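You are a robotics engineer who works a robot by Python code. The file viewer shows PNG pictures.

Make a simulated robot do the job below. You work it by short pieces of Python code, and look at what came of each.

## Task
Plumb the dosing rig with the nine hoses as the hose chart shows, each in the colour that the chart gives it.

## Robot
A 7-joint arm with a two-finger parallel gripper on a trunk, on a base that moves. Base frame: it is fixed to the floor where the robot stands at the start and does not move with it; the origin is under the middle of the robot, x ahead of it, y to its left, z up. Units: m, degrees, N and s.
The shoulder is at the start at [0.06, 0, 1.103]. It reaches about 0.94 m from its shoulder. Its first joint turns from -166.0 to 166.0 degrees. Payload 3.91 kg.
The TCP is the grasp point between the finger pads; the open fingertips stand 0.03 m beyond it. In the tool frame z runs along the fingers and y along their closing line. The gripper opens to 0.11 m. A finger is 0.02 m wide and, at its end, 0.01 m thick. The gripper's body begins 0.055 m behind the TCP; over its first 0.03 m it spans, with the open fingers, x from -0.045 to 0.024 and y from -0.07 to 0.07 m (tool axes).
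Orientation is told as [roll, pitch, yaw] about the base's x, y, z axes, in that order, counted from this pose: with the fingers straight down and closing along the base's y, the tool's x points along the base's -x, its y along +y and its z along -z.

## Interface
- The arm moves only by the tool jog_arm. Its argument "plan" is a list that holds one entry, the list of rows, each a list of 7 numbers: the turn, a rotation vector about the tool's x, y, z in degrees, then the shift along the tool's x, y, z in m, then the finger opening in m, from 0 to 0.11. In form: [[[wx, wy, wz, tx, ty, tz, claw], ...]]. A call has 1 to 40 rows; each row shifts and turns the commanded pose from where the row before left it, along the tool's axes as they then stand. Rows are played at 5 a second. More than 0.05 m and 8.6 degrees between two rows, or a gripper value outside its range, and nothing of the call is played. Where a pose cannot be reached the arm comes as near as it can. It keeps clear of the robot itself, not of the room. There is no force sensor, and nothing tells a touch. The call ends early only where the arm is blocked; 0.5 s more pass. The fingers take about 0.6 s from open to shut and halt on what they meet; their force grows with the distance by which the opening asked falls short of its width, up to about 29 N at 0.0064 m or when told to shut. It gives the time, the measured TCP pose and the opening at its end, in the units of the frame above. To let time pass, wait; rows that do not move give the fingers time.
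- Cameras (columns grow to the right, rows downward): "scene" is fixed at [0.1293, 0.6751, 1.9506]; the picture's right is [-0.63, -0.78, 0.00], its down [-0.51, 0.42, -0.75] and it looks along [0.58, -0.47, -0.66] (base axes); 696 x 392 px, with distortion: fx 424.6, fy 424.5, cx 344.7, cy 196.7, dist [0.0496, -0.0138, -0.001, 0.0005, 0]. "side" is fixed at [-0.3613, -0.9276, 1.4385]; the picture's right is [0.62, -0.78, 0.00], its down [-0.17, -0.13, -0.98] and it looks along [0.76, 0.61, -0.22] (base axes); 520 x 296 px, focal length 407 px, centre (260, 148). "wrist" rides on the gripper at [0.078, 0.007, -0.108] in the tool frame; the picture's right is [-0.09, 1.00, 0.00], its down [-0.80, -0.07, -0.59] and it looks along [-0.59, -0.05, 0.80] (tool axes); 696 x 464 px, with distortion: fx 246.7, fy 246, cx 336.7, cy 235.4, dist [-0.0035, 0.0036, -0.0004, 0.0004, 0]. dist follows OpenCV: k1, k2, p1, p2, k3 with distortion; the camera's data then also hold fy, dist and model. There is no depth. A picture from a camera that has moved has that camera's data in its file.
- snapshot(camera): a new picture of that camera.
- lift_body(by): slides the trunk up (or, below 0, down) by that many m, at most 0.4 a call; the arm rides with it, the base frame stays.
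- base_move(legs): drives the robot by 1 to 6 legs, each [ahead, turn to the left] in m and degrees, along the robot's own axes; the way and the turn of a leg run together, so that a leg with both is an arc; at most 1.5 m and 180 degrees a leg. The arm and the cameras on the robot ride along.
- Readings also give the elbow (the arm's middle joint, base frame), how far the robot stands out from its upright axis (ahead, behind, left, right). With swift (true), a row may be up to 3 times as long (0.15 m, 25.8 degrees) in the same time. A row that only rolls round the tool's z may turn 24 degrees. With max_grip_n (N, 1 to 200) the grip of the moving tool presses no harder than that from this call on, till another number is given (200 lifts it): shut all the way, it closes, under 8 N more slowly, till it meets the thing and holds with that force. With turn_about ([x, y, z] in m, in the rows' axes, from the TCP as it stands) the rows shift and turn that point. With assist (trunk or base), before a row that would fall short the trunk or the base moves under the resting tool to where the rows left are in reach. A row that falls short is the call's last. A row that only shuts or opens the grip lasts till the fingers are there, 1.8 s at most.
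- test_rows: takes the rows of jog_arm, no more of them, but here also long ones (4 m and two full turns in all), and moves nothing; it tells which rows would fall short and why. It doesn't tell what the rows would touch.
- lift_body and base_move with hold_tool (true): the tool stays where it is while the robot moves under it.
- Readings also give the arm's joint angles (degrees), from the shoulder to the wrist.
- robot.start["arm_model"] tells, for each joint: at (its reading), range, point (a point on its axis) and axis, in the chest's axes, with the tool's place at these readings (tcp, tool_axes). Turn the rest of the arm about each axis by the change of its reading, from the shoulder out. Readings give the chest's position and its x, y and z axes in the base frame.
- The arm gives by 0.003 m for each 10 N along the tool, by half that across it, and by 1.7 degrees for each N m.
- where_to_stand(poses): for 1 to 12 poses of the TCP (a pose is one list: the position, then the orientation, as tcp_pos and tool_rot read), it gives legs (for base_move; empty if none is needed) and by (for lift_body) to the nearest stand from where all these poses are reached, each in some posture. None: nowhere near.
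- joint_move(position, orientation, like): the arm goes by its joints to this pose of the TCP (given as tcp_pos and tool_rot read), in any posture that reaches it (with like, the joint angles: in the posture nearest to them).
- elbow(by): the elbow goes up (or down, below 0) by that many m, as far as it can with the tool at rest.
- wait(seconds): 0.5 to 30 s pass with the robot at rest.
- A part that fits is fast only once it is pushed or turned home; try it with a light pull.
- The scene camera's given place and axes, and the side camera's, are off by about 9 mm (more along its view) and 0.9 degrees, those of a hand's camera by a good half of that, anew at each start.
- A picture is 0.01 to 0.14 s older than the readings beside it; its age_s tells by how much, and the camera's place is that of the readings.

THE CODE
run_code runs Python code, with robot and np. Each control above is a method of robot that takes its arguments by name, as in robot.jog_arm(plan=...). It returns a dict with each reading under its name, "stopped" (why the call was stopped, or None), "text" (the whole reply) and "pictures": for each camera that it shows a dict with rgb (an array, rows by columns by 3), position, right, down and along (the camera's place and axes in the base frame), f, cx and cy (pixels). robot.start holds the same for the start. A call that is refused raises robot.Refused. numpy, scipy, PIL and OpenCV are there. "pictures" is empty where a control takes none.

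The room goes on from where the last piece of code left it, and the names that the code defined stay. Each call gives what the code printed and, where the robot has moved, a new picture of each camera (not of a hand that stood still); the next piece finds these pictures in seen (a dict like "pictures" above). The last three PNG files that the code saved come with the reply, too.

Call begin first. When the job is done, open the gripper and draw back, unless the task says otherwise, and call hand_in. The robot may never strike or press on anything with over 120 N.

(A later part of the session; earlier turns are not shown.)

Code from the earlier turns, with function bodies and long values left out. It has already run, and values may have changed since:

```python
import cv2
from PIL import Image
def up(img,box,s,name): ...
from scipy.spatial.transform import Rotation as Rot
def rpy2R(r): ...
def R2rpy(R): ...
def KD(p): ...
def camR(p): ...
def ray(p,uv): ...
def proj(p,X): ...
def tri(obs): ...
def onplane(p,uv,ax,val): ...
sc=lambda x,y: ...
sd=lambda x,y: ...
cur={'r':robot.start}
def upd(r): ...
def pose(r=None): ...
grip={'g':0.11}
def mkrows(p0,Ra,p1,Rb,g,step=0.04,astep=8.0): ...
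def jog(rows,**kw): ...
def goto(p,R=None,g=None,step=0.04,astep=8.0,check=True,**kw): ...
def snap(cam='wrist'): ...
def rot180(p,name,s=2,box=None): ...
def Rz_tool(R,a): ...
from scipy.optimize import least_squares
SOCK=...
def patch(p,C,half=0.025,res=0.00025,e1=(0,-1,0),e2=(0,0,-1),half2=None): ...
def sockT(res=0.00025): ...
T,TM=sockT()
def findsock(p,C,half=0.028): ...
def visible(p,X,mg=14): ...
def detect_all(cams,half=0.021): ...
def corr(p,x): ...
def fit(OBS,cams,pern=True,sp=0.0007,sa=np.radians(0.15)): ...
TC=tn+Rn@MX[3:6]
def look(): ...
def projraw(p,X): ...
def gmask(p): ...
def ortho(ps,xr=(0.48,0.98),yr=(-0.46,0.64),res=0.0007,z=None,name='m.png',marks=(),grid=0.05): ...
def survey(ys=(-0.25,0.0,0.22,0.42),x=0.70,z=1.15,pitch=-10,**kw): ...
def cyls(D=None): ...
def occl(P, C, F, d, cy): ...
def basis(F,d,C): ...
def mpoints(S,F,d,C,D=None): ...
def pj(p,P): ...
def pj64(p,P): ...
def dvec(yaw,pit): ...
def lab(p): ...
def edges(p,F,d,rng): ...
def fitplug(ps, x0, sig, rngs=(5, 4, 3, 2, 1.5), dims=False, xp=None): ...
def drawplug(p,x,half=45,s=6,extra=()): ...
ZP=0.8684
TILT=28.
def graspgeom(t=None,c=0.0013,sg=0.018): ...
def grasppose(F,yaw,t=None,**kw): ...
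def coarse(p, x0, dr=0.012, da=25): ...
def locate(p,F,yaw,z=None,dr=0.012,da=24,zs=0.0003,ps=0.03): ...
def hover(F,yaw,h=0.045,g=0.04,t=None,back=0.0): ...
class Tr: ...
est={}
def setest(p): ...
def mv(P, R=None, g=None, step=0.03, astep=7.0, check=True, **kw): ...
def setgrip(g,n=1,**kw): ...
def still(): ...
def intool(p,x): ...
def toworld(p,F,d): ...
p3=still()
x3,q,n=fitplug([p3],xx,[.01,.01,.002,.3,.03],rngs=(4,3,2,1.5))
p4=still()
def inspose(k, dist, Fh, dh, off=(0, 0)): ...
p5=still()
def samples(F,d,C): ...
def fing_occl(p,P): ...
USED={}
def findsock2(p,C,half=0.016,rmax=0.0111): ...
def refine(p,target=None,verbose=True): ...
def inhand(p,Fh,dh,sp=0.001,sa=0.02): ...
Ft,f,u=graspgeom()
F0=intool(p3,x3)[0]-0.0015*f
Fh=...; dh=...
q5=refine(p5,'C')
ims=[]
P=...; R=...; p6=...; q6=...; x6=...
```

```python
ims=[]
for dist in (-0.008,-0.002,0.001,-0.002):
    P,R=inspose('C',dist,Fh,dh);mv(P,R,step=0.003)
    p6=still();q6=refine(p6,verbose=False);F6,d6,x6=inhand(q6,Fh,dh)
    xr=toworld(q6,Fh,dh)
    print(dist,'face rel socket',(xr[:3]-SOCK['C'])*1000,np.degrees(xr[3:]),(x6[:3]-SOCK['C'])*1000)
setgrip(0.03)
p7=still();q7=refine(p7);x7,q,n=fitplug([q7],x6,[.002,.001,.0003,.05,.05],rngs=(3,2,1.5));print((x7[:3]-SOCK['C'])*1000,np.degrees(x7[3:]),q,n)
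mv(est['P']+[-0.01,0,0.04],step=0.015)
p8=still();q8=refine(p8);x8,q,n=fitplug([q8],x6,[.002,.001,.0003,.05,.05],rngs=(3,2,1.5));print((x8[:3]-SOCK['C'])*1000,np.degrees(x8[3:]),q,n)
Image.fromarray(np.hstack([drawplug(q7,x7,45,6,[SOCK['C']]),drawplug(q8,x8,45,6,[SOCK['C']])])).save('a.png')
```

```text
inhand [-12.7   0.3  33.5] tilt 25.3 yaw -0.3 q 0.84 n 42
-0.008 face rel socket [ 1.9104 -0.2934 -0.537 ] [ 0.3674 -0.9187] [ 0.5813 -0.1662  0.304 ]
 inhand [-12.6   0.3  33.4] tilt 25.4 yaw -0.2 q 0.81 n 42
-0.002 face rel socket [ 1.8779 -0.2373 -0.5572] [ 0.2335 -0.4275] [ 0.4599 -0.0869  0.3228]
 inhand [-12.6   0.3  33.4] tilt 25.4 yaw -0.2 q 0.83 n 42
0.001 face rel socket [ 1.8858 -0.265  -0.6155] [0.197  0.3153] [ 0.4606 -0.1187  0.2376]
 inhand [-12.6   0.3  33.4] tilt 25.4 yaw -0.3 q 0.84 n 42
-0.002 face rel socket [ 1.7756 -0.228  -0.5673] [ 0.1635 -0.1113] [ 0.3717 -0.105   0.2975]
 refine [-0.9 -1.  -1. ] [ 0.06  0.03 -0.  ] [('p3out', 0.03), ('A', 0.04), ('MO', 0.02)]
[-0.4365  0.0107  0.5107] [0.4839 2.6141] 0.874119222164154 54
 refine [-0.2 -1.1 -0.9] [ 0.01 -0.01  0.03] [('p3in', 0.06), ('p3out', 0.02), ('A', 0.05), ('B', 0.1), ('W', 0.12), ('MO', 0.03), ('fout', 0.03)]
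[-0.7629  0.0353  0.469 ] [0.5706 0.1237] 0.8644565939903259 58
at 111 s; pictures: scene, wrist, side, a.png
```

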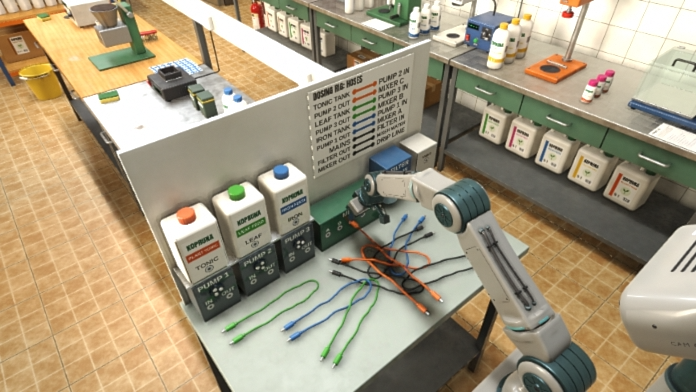

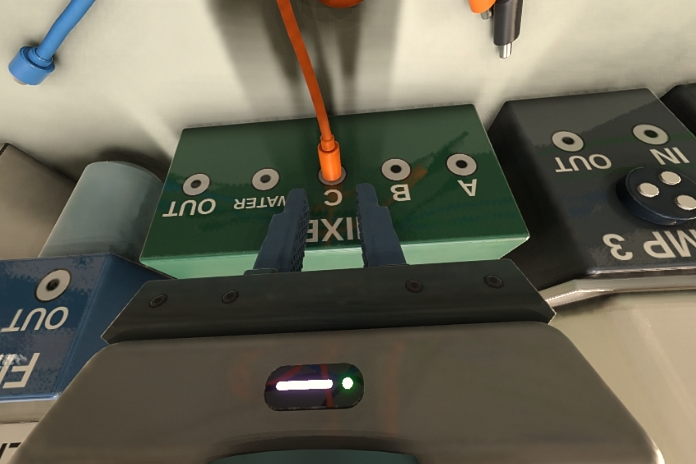

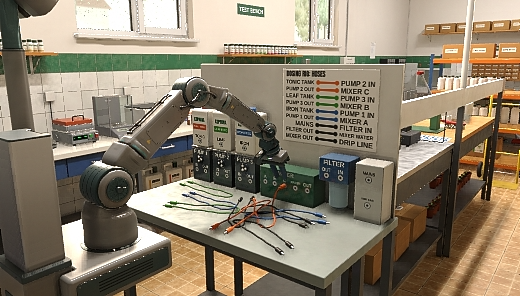

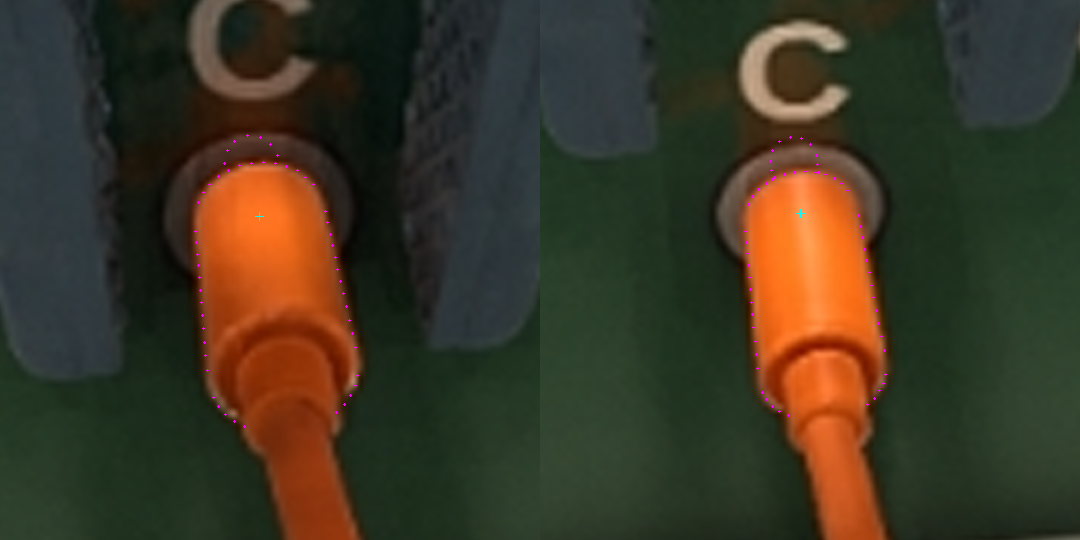

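```python
USED['C']='orange'
H={}
def survey(ys=(-0.2,0.08,0.36),x=0.63,z=1.2,pitch=0,**kw):
    p0,Ra=pose()
    if p0[2]<1.05: goto([min(p0[0],0.84),p0[1],1.08],Ra)
    if abs(p0[1]-ys[-1])<abs(p0[1]-ys[0]): ys=ys[::-1]
    ps=[]
    for y in ys:
        goto([x,y,z],[0,pitch,0],g=0.11);ps.append(still())
    ortho(ps,**kw);return ps
def prep(F,yaw,g=0.04,t=None,h=0.045,z=None,zs=0.0003,ps=0.03,dr=0.012,da=24):
    p0,Ra=pose();P,R=grasppose([F[0],F[1],z or ZP],yaw,t)
    if np.linalg.norm(p0[:2]-P[:2])>0.06 or Rot.from_matrix(Ra.T@R).magnitude()>0.5:
        if p0[2]<0.995: goto([p0[0],p0[1],1.0],Ra)
        goto([P[0],P[1],max(1.0,P[2]+h)],R,g=g)
    goto(P+[0,0,h],R,g=g);p=still();setest(p)
    xx,q,n=locate(p,F,yaw,z=z,zs=zs,ps=ps,dr=dr,da=da);print('plug',xx[:3],np.degrees(xx[3:]),'q %.2f n %d'%(q,n),cur['r']['joint angles'])
    H.update(p=p,x=xx,t=TILT if t is None else t)
    Image.fromarray(drawplug(p,xx,90,4)).save('a.png');return q
def grab(g=0.032,lift=0.03,c=0.0013,sg=0.018):
    xx=H['x'];t=H['t']
    z=xx[2] if xx[2]>ZP+0.0015 else ZP
    P,R=grasppose([xx[0],xx[1],z],np.degrees(xx[3]),t,c=c,sg=sg)
    mv(P+[0,0,0.012],R,g=g)
    p2=still();x2,q,n=fitplug([p2],xx,[.01,.01,.0003,.3,.03],rngs=(5,4,3,2,1.5))
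    if q>0.5:
        dz=p2['pt'][2]-est['P'][2];setest(p2);est['P'][2]-=dz/2
        P,R=grasppose([x2[0],x2[1],z],np.degrees(x2[3]),t,c=c,sg=sg)
    else: print('low q',q);x2=xx
    mv(P,R,step=0.006)
    p3=still();x3,q,n=fitplug([p3],x2,[.01,.01,.0008,.3,.02],rngs=(4,3,2,1.5));F0,d0=intool(p3,x3)
    print(' before closing',np.round(F0*1000,1),d0,'q %.2f'%q)
    gap=setgrip(0.0);F0[1]=0.0002;d0[1]=0;d0/=np.linalg.norm(d0)
    mv(est['P']+[0,0,lift],step=0.012)
    p4=still();Fh,dh,x4=inhand(p4,F0,d0);print(' gap',gap,p4['gap'])
    H.update(F0=F0,d0=d0,F=Fh,d=dh)
    Image.fromarray(np.hstack([drawplug(p3,x3,50,5),drawplug(p4,x4,50,5)])).save('b.png')
    return 0.0115<p4['gap']<0.0155
def approach(k,dist=0.035,step=0.02):
    P,R=inspose(k,dist,H['F'],H['d']);mv(P,R,step=step)
    p=still();q=refine(p,k);setest(q);F,d,x=inhand(q,H['F'],H['d'],sp=0.0007,sa=0.03);H['F1']=F;H['d1']=d
    Image.fromarray(drawplug(q,x,60,5,[SOCK[k]])).save('b.png')
def insert(k,col,release=True,push=0.0055):
    F=H['F1'].copy();d=H['d1'].copy();d[1]*=0.5
    P,R=inspose(k,0.0175,F,d);mv(P,R,step=0.01)
    p=still();q=refine(p,k);setest(q);F2,d2,x=inhand(q,F,d,sp=0.0005);F=(F+F2)/2;ims=[drawplug(q,x,45,5,[SOCK[k]])]
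    P,R=inspose(k,0.0155,F,d);mv(P,R)
    def at(dist,step=0.003):
        P,R=inspose(k,dist,F,d);mv(P,R,step=step)
        p=still();q=refine(p,verbose=False);x,qq,n=fitplug([q],toworld(q,F,d),[.0006,.0006,.0006,.01,.02],rngs=(4,3,2,1.5))
        e=(x[:3]-SOCK[k])*1000;print('  cmd %.1f face'%(dist*1000),np.round(e,1),np.round(np.degrees(x[3:]),1),'q %.2f'%qq,np.round((intool(q,x)[0]-F)*1000,1));return e,q,x
    e,q,x=at(0.006);ims.append(drawplug(q,x,45,5,[SOCK[k]]))
    ok=False
    if e[0]>-10.3:
        e,q,x=at(-push)
        if e[0]<-1.3: e,q,x=at(-push-0.002)
        ims.append(drawplug(q,x,45,5,[SOCK[k]]))
        if e[0]>-1.3:
            e0=e[0];e,q,x=at(0.0022);ok=e[0]>e0-0.7
            P,R=inspose(k,-0.0005,F,d);mv(P,R)
    H['F']=F;H['d']=d
    if ok and release:
        setgrip(0.03);mv(est['P']+[-0.01,0,0.04],step=0.015)
        p=still();q=refine(p,verbose=False);x,qq,n=fitplug([q],np.r_[SOCK[k],0.005,0],[.002,.0005,.0002,.05,.03],rngs=(4,3,2,1.5))
        print('  released: face',np.round((x[:3]-SOCK[k])*1000,1),np.round(np.degrees(x[3:]),1),'q %.2f'%qq);ims.append(drawplug(q,x,45,5,[SOCK[k]]))
        USED[k]=col
    Image.fromarray(np.hstack(ims)).save('c.png');print('insert',k,ok);return ok
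SV=survey()
```

```text
at 120 s; pictures: scene, wrist, side, m.png
```

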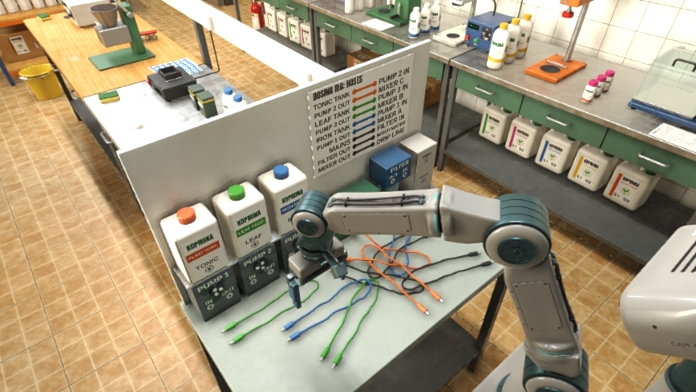

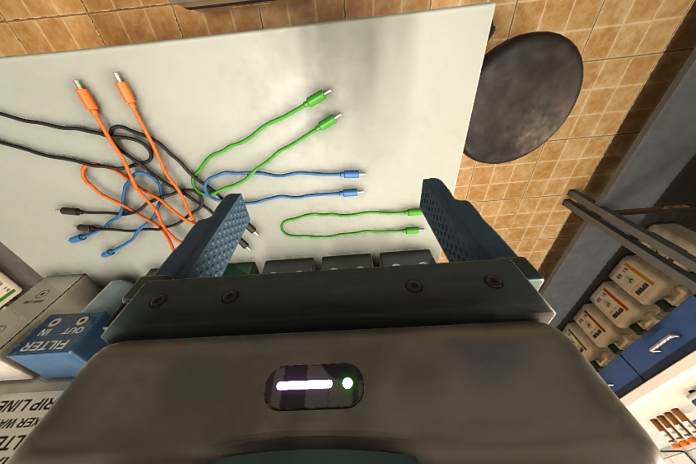

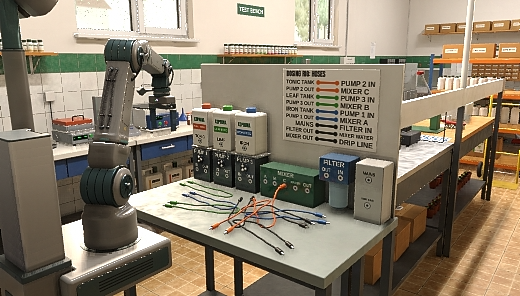

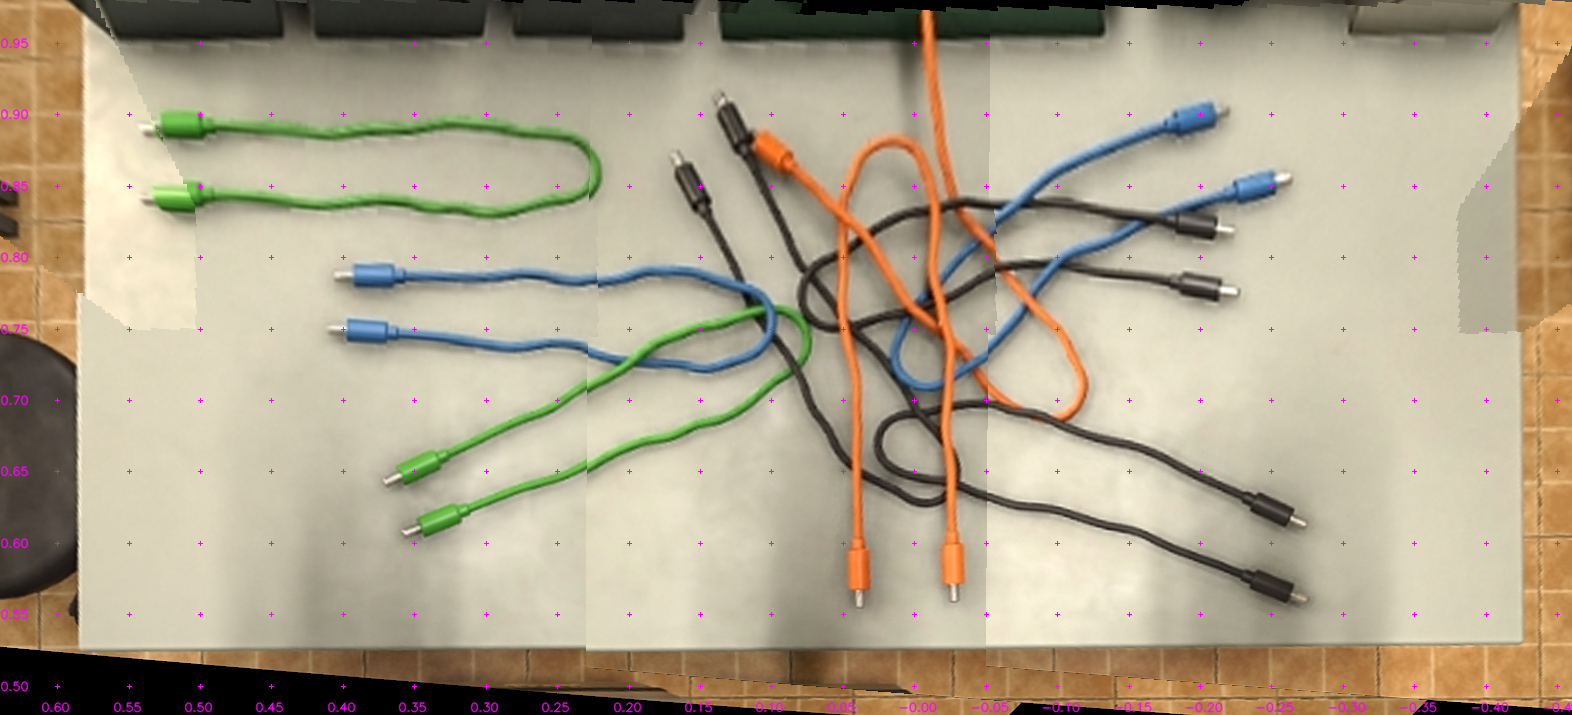

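```python
def turn_rows(p0,Ra,p1,R1,g,via=None):
    if via is None: return mkrows(p0,Ra,p1,R1,g)
    pm=(p0+p1)/2;Rm=rpy2R(via)
    return mkrows(p0,Ra,pm,Rm,g)+mkrows(pm,Rm,p1,R1,g)
goto([0.62,-0.03,1.1],[0,0,0]);print(cur['r']['text'])
p0,Ra=pose()
P,R=grasppose([0.57,-0.027,ZP],180)
for v in (90,-90):
    rows=turn_rows(p0,Ra,P+[0,0,0.12],R,0.04,[0,-14,v])+mkrows(P+[0,0,0.12],R,P,R,0.04)
    print(v,len(rows),robot.test_rows(plan=[rows])['text'])
```

```text
t: 122.3
tcp_pos: [0.6194, -0.0276, 1.0997]
tool_rot: [0.1, 0.3, -0.1]
finger_gap: 0.1099
joint angles: [6.1, 11.2, -9.6, 112.8, 2.3, 56.4, -16.7]
elbow: [0.3187, 0.0562, 1.4684]
joints allow a turn about the tool's z of: [250.0, -160.0]
trunk travel left (down, up): [-0.548, 0.062]
robot x, y, heading: [0.1517, 0.0816, -0.1]
stands out: [0.521, 0.25, 0.258, 0.258]
chest position: [0.1526, 0.0779, 1.1032]
chest axes: [[1.0, 0.0006, 0.0001], [-0.0006, 1.0, -0.0004], [-0.0001, 0.0004, 1.0]]
90 27 every row is in reach
-90 27 every row is in reach
at 122 s; pictures: scene, wrist, side
```

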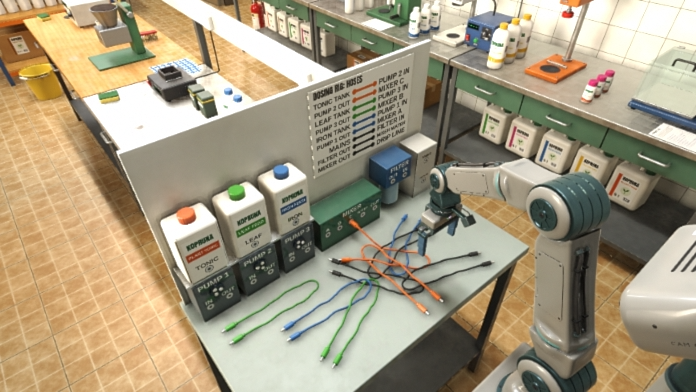

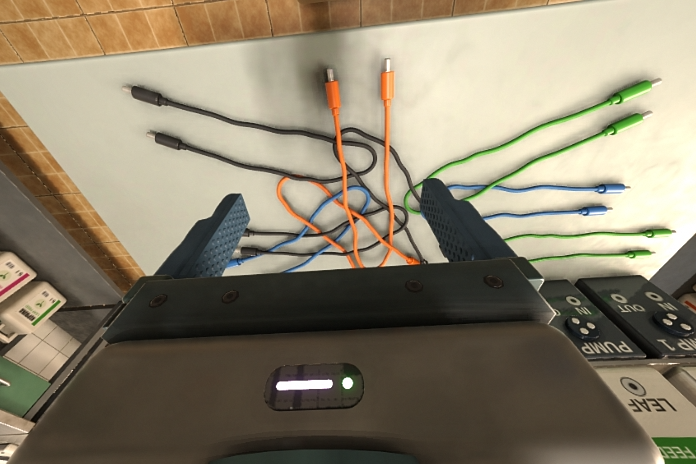

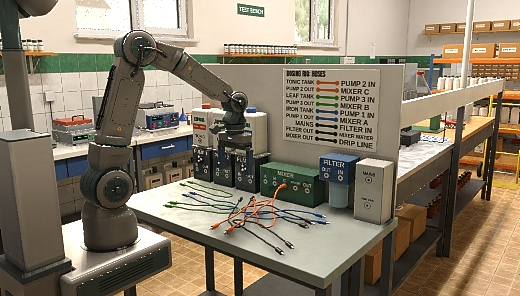

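```python
goto([0.61,-0.03,1.05],[0,-14,-90],g=0.04)
goto([0.61,-0.03,1.0],[0,-28,-179])
prep([0.571,-0.027],180)
```

```text
plug [ 0.5702 -0.0269  0.8683] [183.5397  -5.5035] q 0.88 n 56 [-13.9, 42.3, -34.5, 107.4, 15.4, 64.4, 150.8]
at 130 s; pictures: scene, wrist, side, a.png
```

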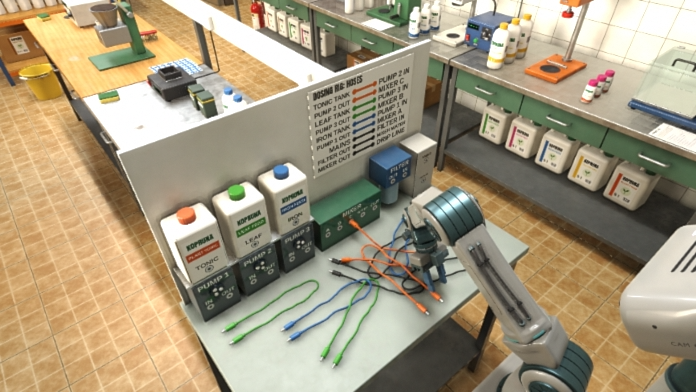

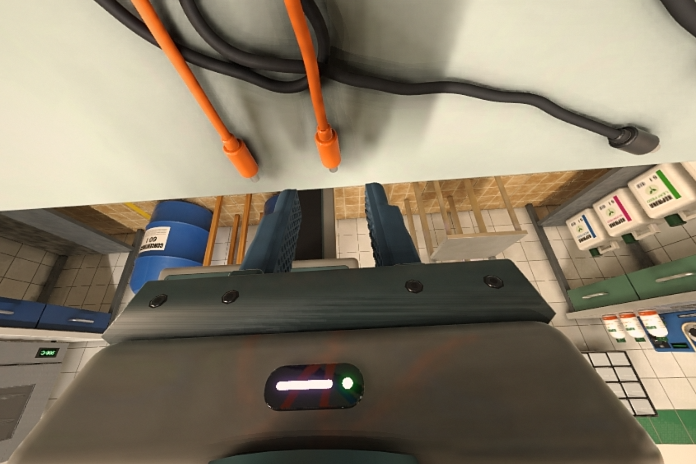

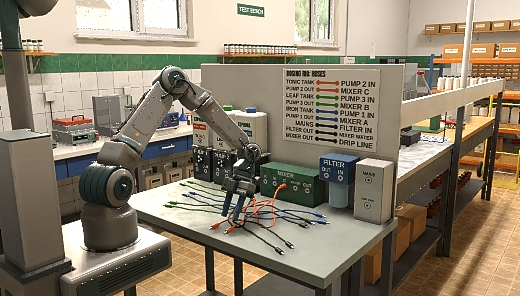

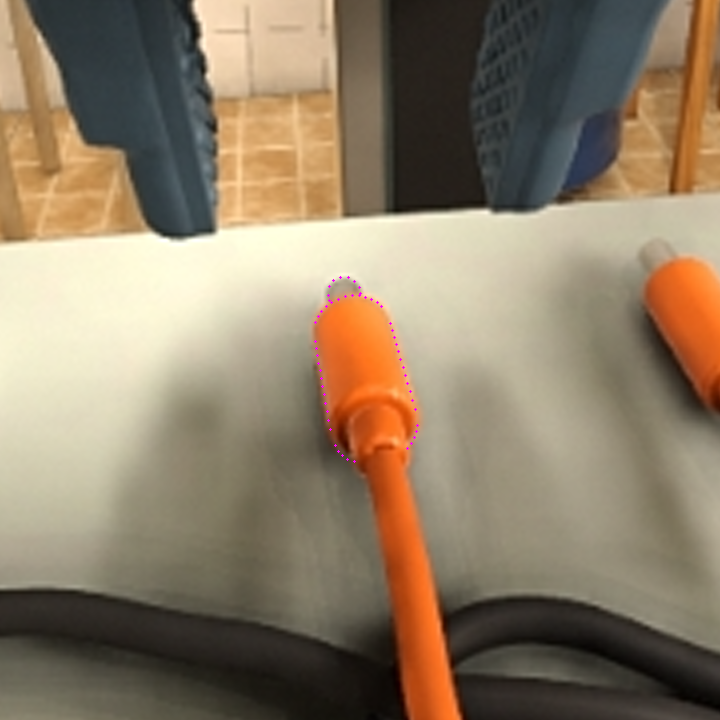

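```python
def sv(names=('side','scene'),name='c.png'):
    a=snap('side');b=snap('scene')
    A=cv2.resize(a['rgb'][20:290,110:410],None,fx=2.6,fy=2.6,interpolation=cv2.INTER_CUBIC)
    B=cv2.resize(b['rgb'][122:392,190:540],None,fx=2.6,fy=2.6,interpolation=cv2.INTER_CUBIC)
    Image.fromarray(np.hstack([A,B])).save(name)
ok=grab()
if ok:
    mv([0.68,-0.02,1.05],step=0.02);sv(name='a.png')
    mv([0.72,0.0,1.2],[0,-20,-120],step=0.02);robot.wait(seconds=1);sv()
```

```text
before closing [-12.5   0.8  35.7] [-0.8173  0.0058  0.5762] q 0.92
 inhand [-12.3   0.2  35.3] tilt 35.7 yaw -0.1 q 0.86 n 37
 gap 0.0137 0.0137
at 142 s; pictures: scene, wrist, side, b.png, a.png, c.png
```

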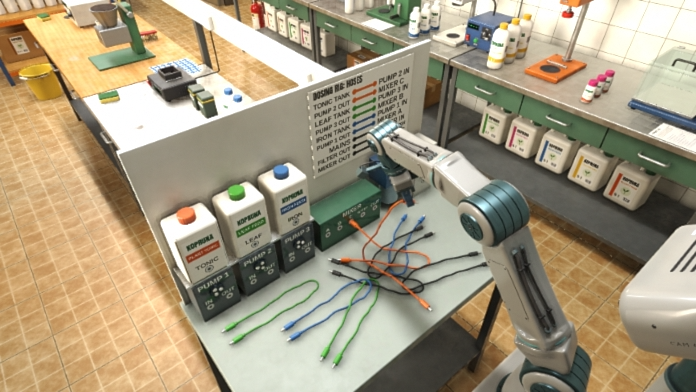

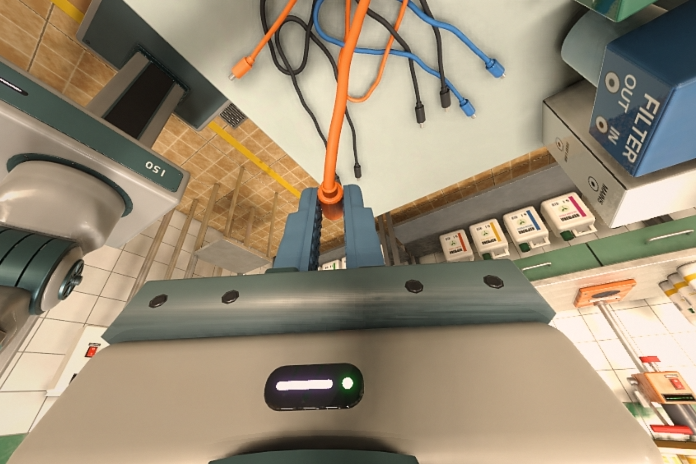

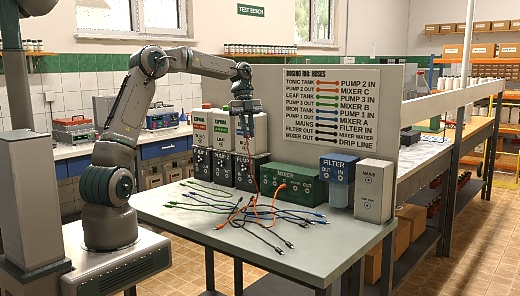

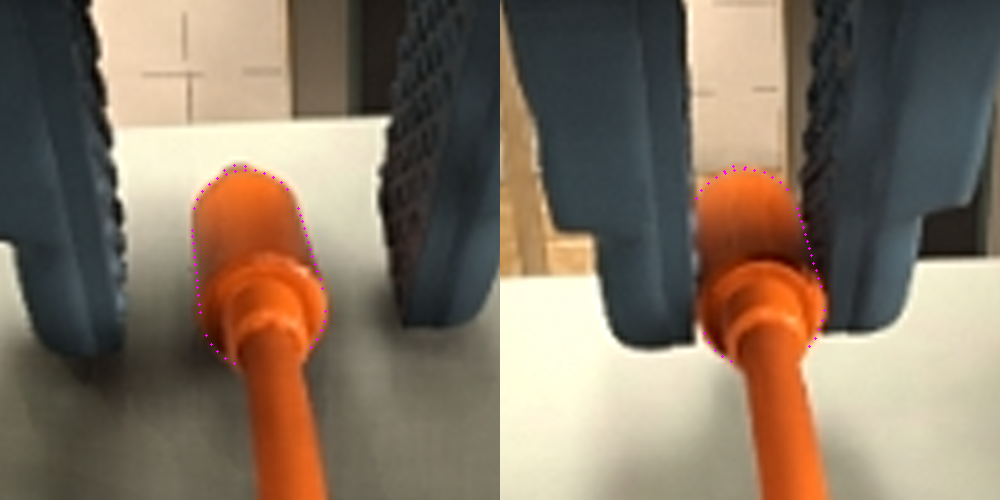

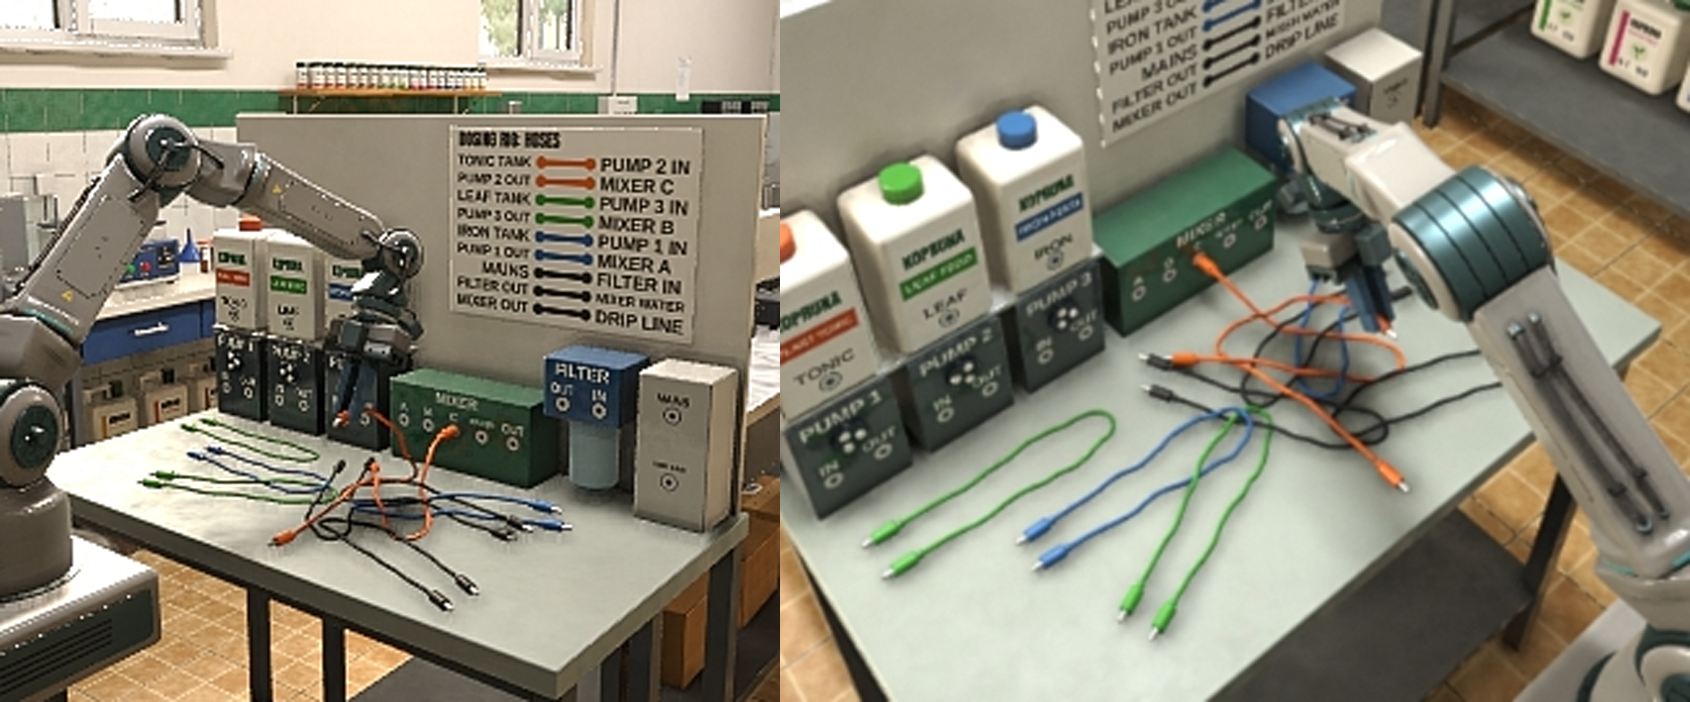

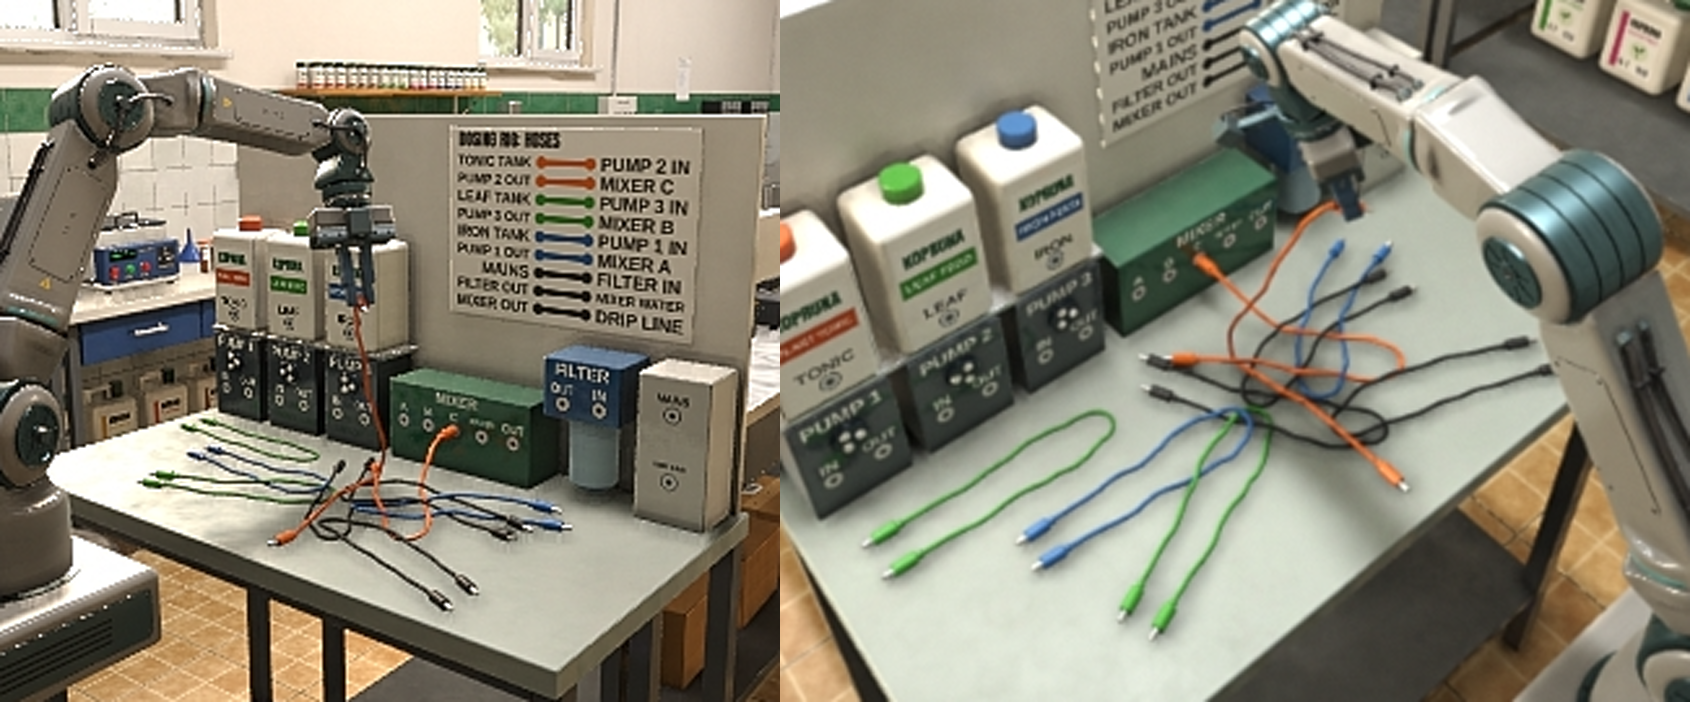

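```python
mv([0.74,0.04,1.36],[0,-20,-60],step=0.02);robot.wait(seconds=1);sv(name='a.png')
mv([0.72,0.06,1.54],[0,-28,0],step=0.02);robot.wait(seconds=1);sv()
```

```text
Traceback (most recent call last):
  File "code26", line 3, in <module>
    mv([0.72,0.06,1.54],[0,-28,0],step=0.02);robot.wait(seconds=1);sv()
    ~~^^^^^^^^^^^^^^^^^^^^^^^^^^^^^^^^^^^^^^
  File "code16", line 14, in mv
    if 'every row is in reach' not in t: raise RuntimeError('reach: '+t)
                                         ^^^^^^^^^^^^^^^^^^^^^^^^^^^^^^^
RuntimeError: reach: would fall short: row 10 (row 10: joint 6 at its end (1 is at the shoulder); short by 0.011 m and 3.0 degrees; the last pose is in reach with the trunk moved by 0.05 m; with assist the robot looks for a place from which the rows are in reach)
at 146 s; pictures: scene, wrist, side, a.png
```

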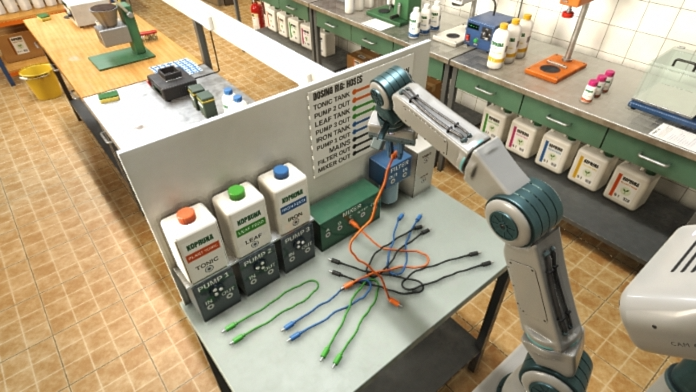

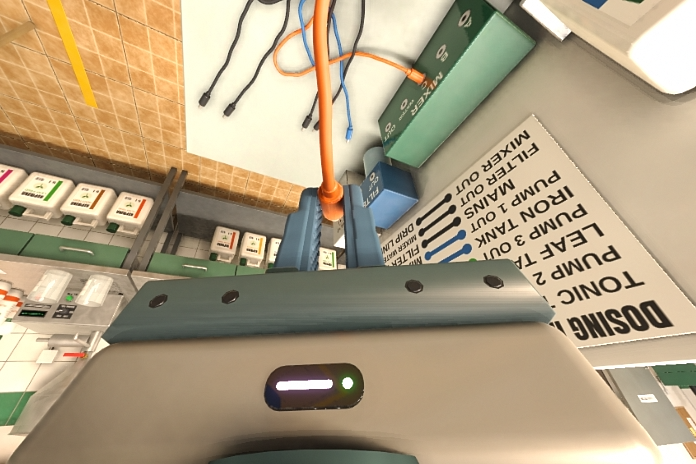

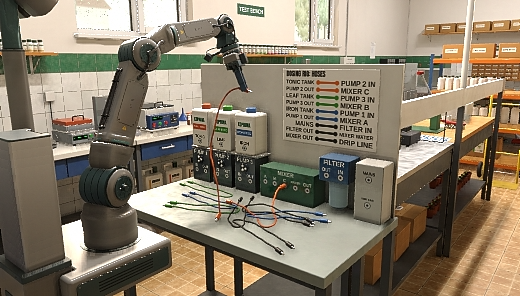

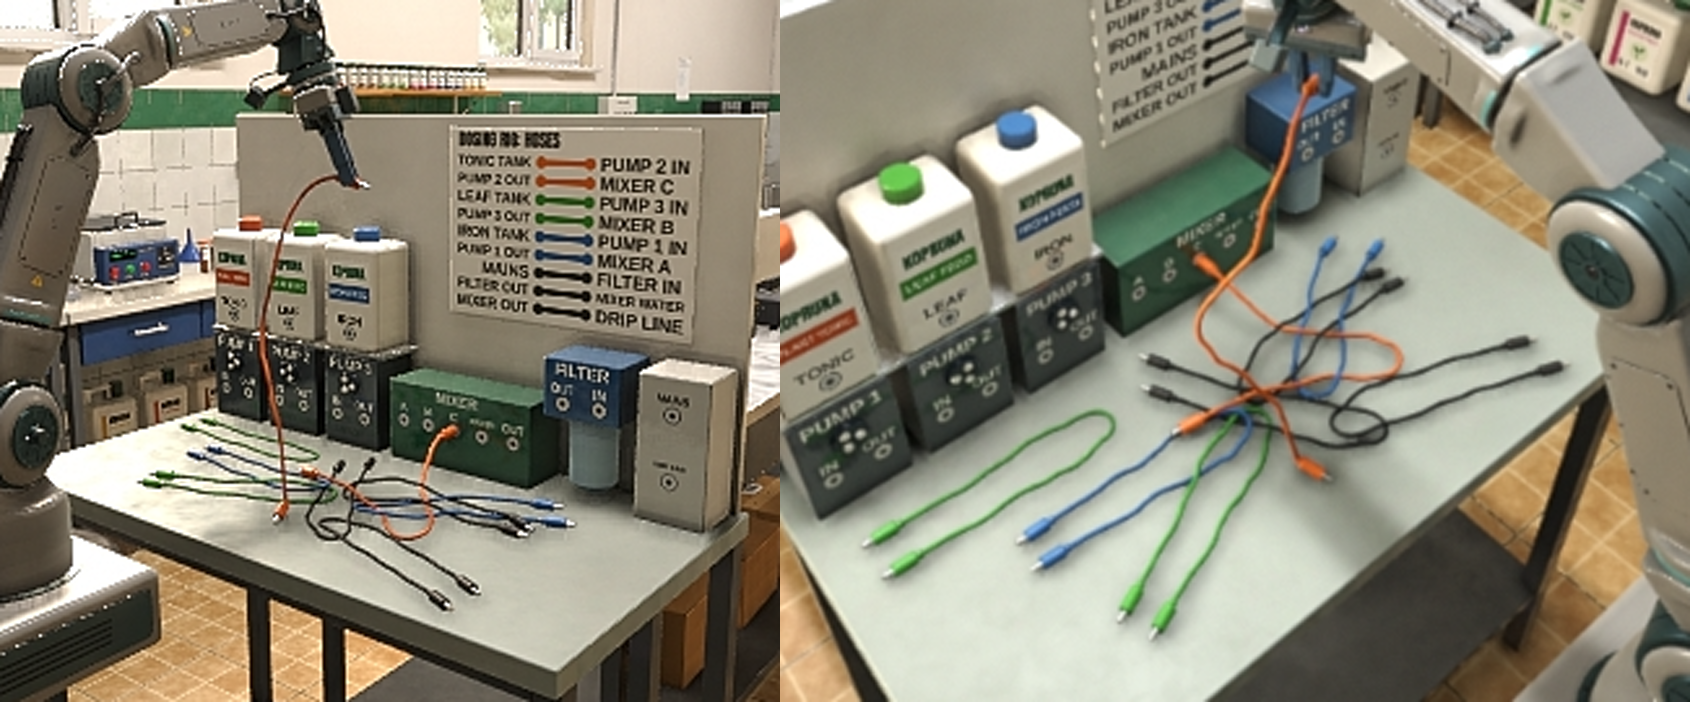

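```python
mv([0.72,0.06,1.47],[0,-50,0],step=0.02);robot.wait(seconds=1);sv(name='a.png')
mv([0.62,0.02,1.47],[0,-50,70],step=0.015,astep=5);robot.wait(seconds=2);sv()
print(cur['r']['joint angles'],cur['r']['elbow'])
```

```text
[-2.0, 7.6, -38.3, 69.0, 57.1, 110.6, -87.6] [0.293, 0.057, 1.4759]
at 156 s; pictures: scene, wrist, side, a.png, c.png
```

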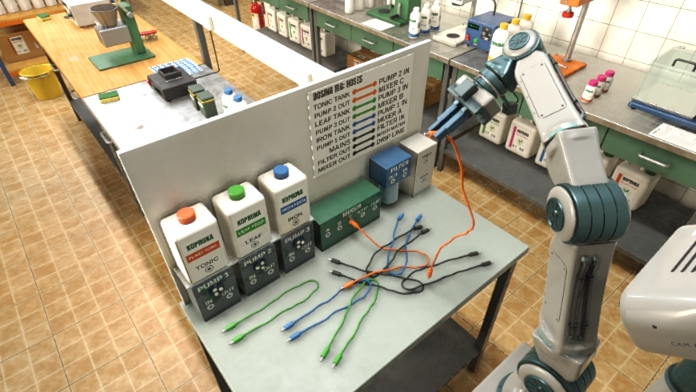

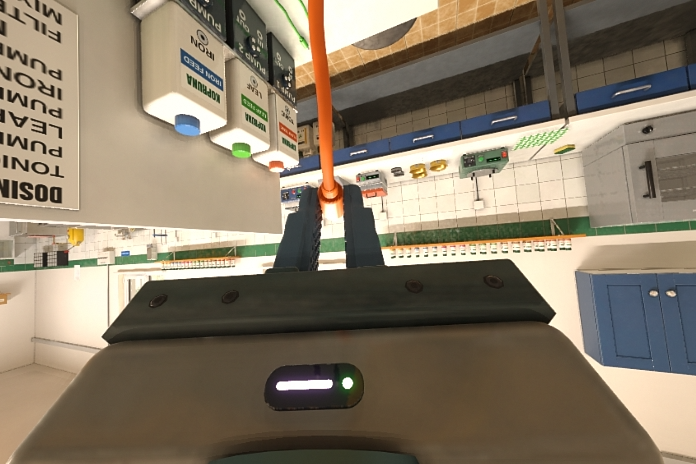

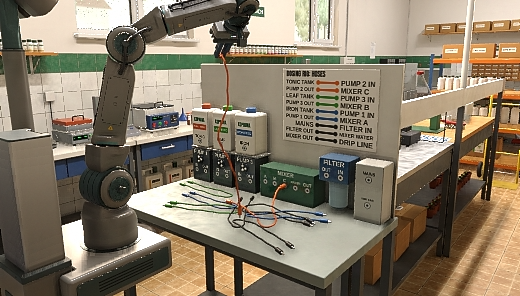

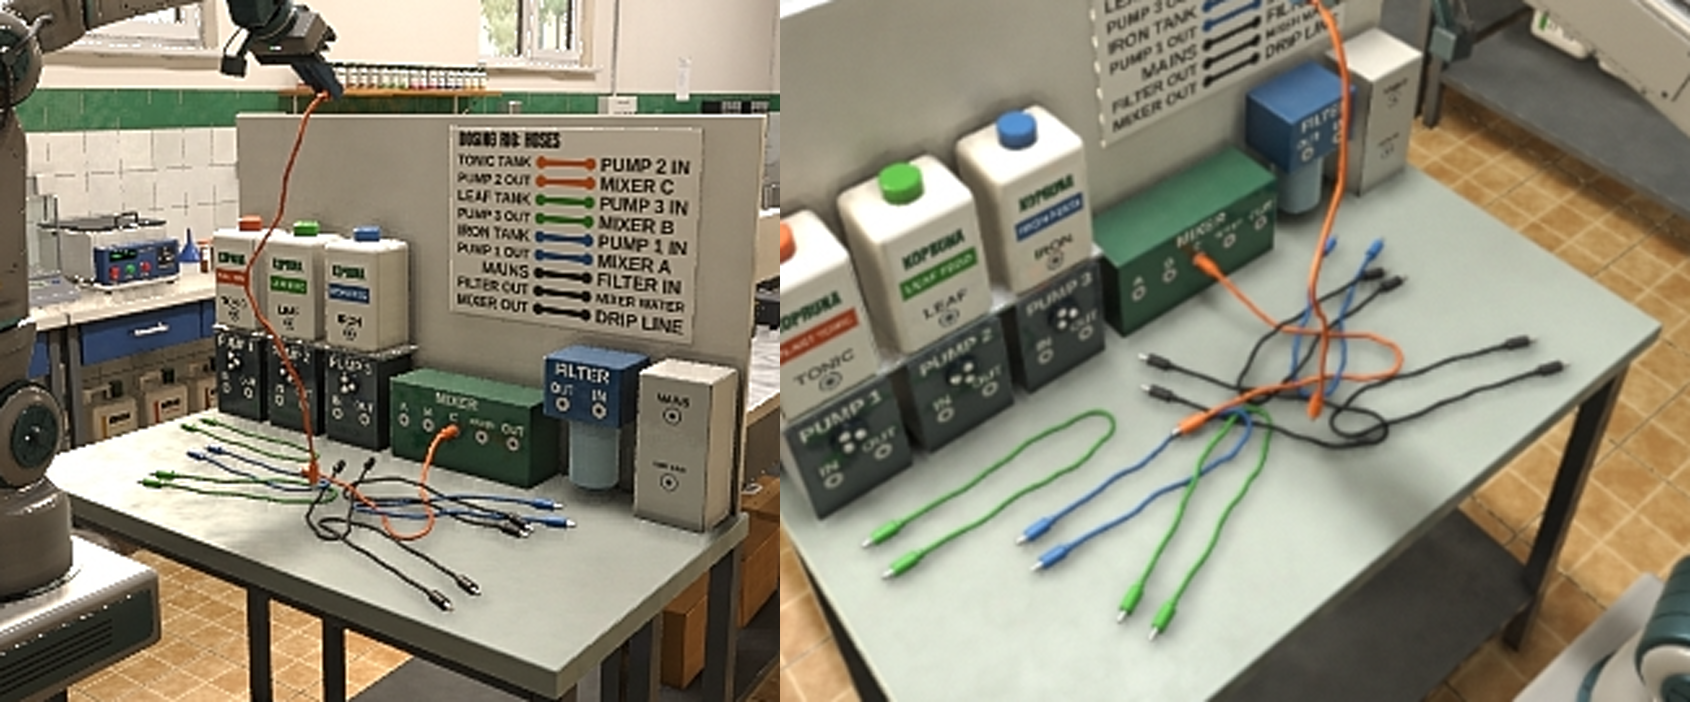

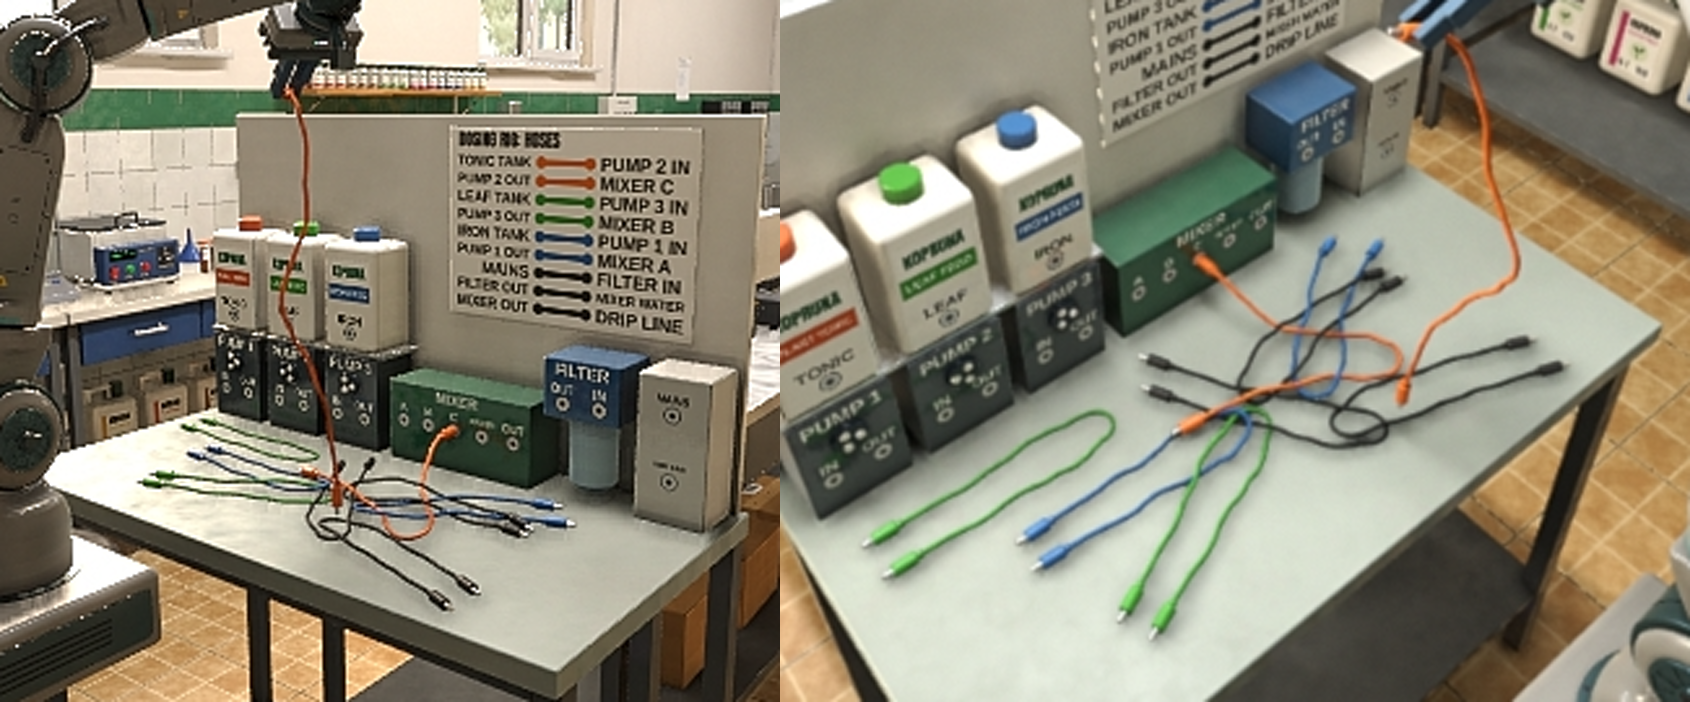

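```python
def path(pts,step=0.02,astep=6):
    # list of (P,rpy) waypoints in one go
    rows=[];P0,Ra=est['P'],est['R']
    for P,o in pts:
        R=np.array(o,float);R=rpy2R(R) if R.shape==(3,) else R
        rows+=mkrows(P0,Ra,np.array(P,float),R,grip['g'],step,astep);P0,Ra=np.array(P,float),R
    for i in range(0,len(rows),40):
        t=robot.test_rows(plan=[rows[i:i+40]])['text']
        if 'every row is in reach' not in t:
            p=look();setest(p);raise RuntimeError('reach(%d): '%i+t)
        r=jog(rows[i:i+40])
        if r.get('stopped'): setest(look());return
    est['P']=P0;est['R']=Ra
    p1,R1=pose();e=np.linalg.norm(p1-P0)
    if e>0.006: print('pose err',p1-P0);setest(look())
path([([0.63,0.10,1.46],[0,-50,55]),([0.68,0.17,1.37],[0,-40,50]),([0.76,0.28,1.22],[0,-35,40]),([0.82,0.36,1.05],[0,-35,20])])
sv(name='a.png')
approach('p2in',0.06)
approach('p2in',0.035)
```

```text
refine [ 0.5  0.7 -0.6] [-0.02  0.02 -0.09] [('p1in', 0.06), ('p1out', 0.05), ('p2in', 0.32), ('p3in', 0.09), ('p3out', 0.04), ('A', 0.05)]
 inhand [-12.3   0.4  35.1] tilt 36.0 yaw 0.1 q 0.92 n 37
 refine [ 0.4 -0.4  0.2] [ 0.13 -0.01 -0.07] [('p1in', 0.04), ('p1out', 0.05), ('p2in', 0.06), ('p3in', 0.07), ('p3out', 0.04)]
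 inhand [-11.9   0.3  34.8] tilt 34.6 yaw -0.1 q 0.86 n 37
at 168 s; pictures: scene, wrist, side, a.png, b.png
```

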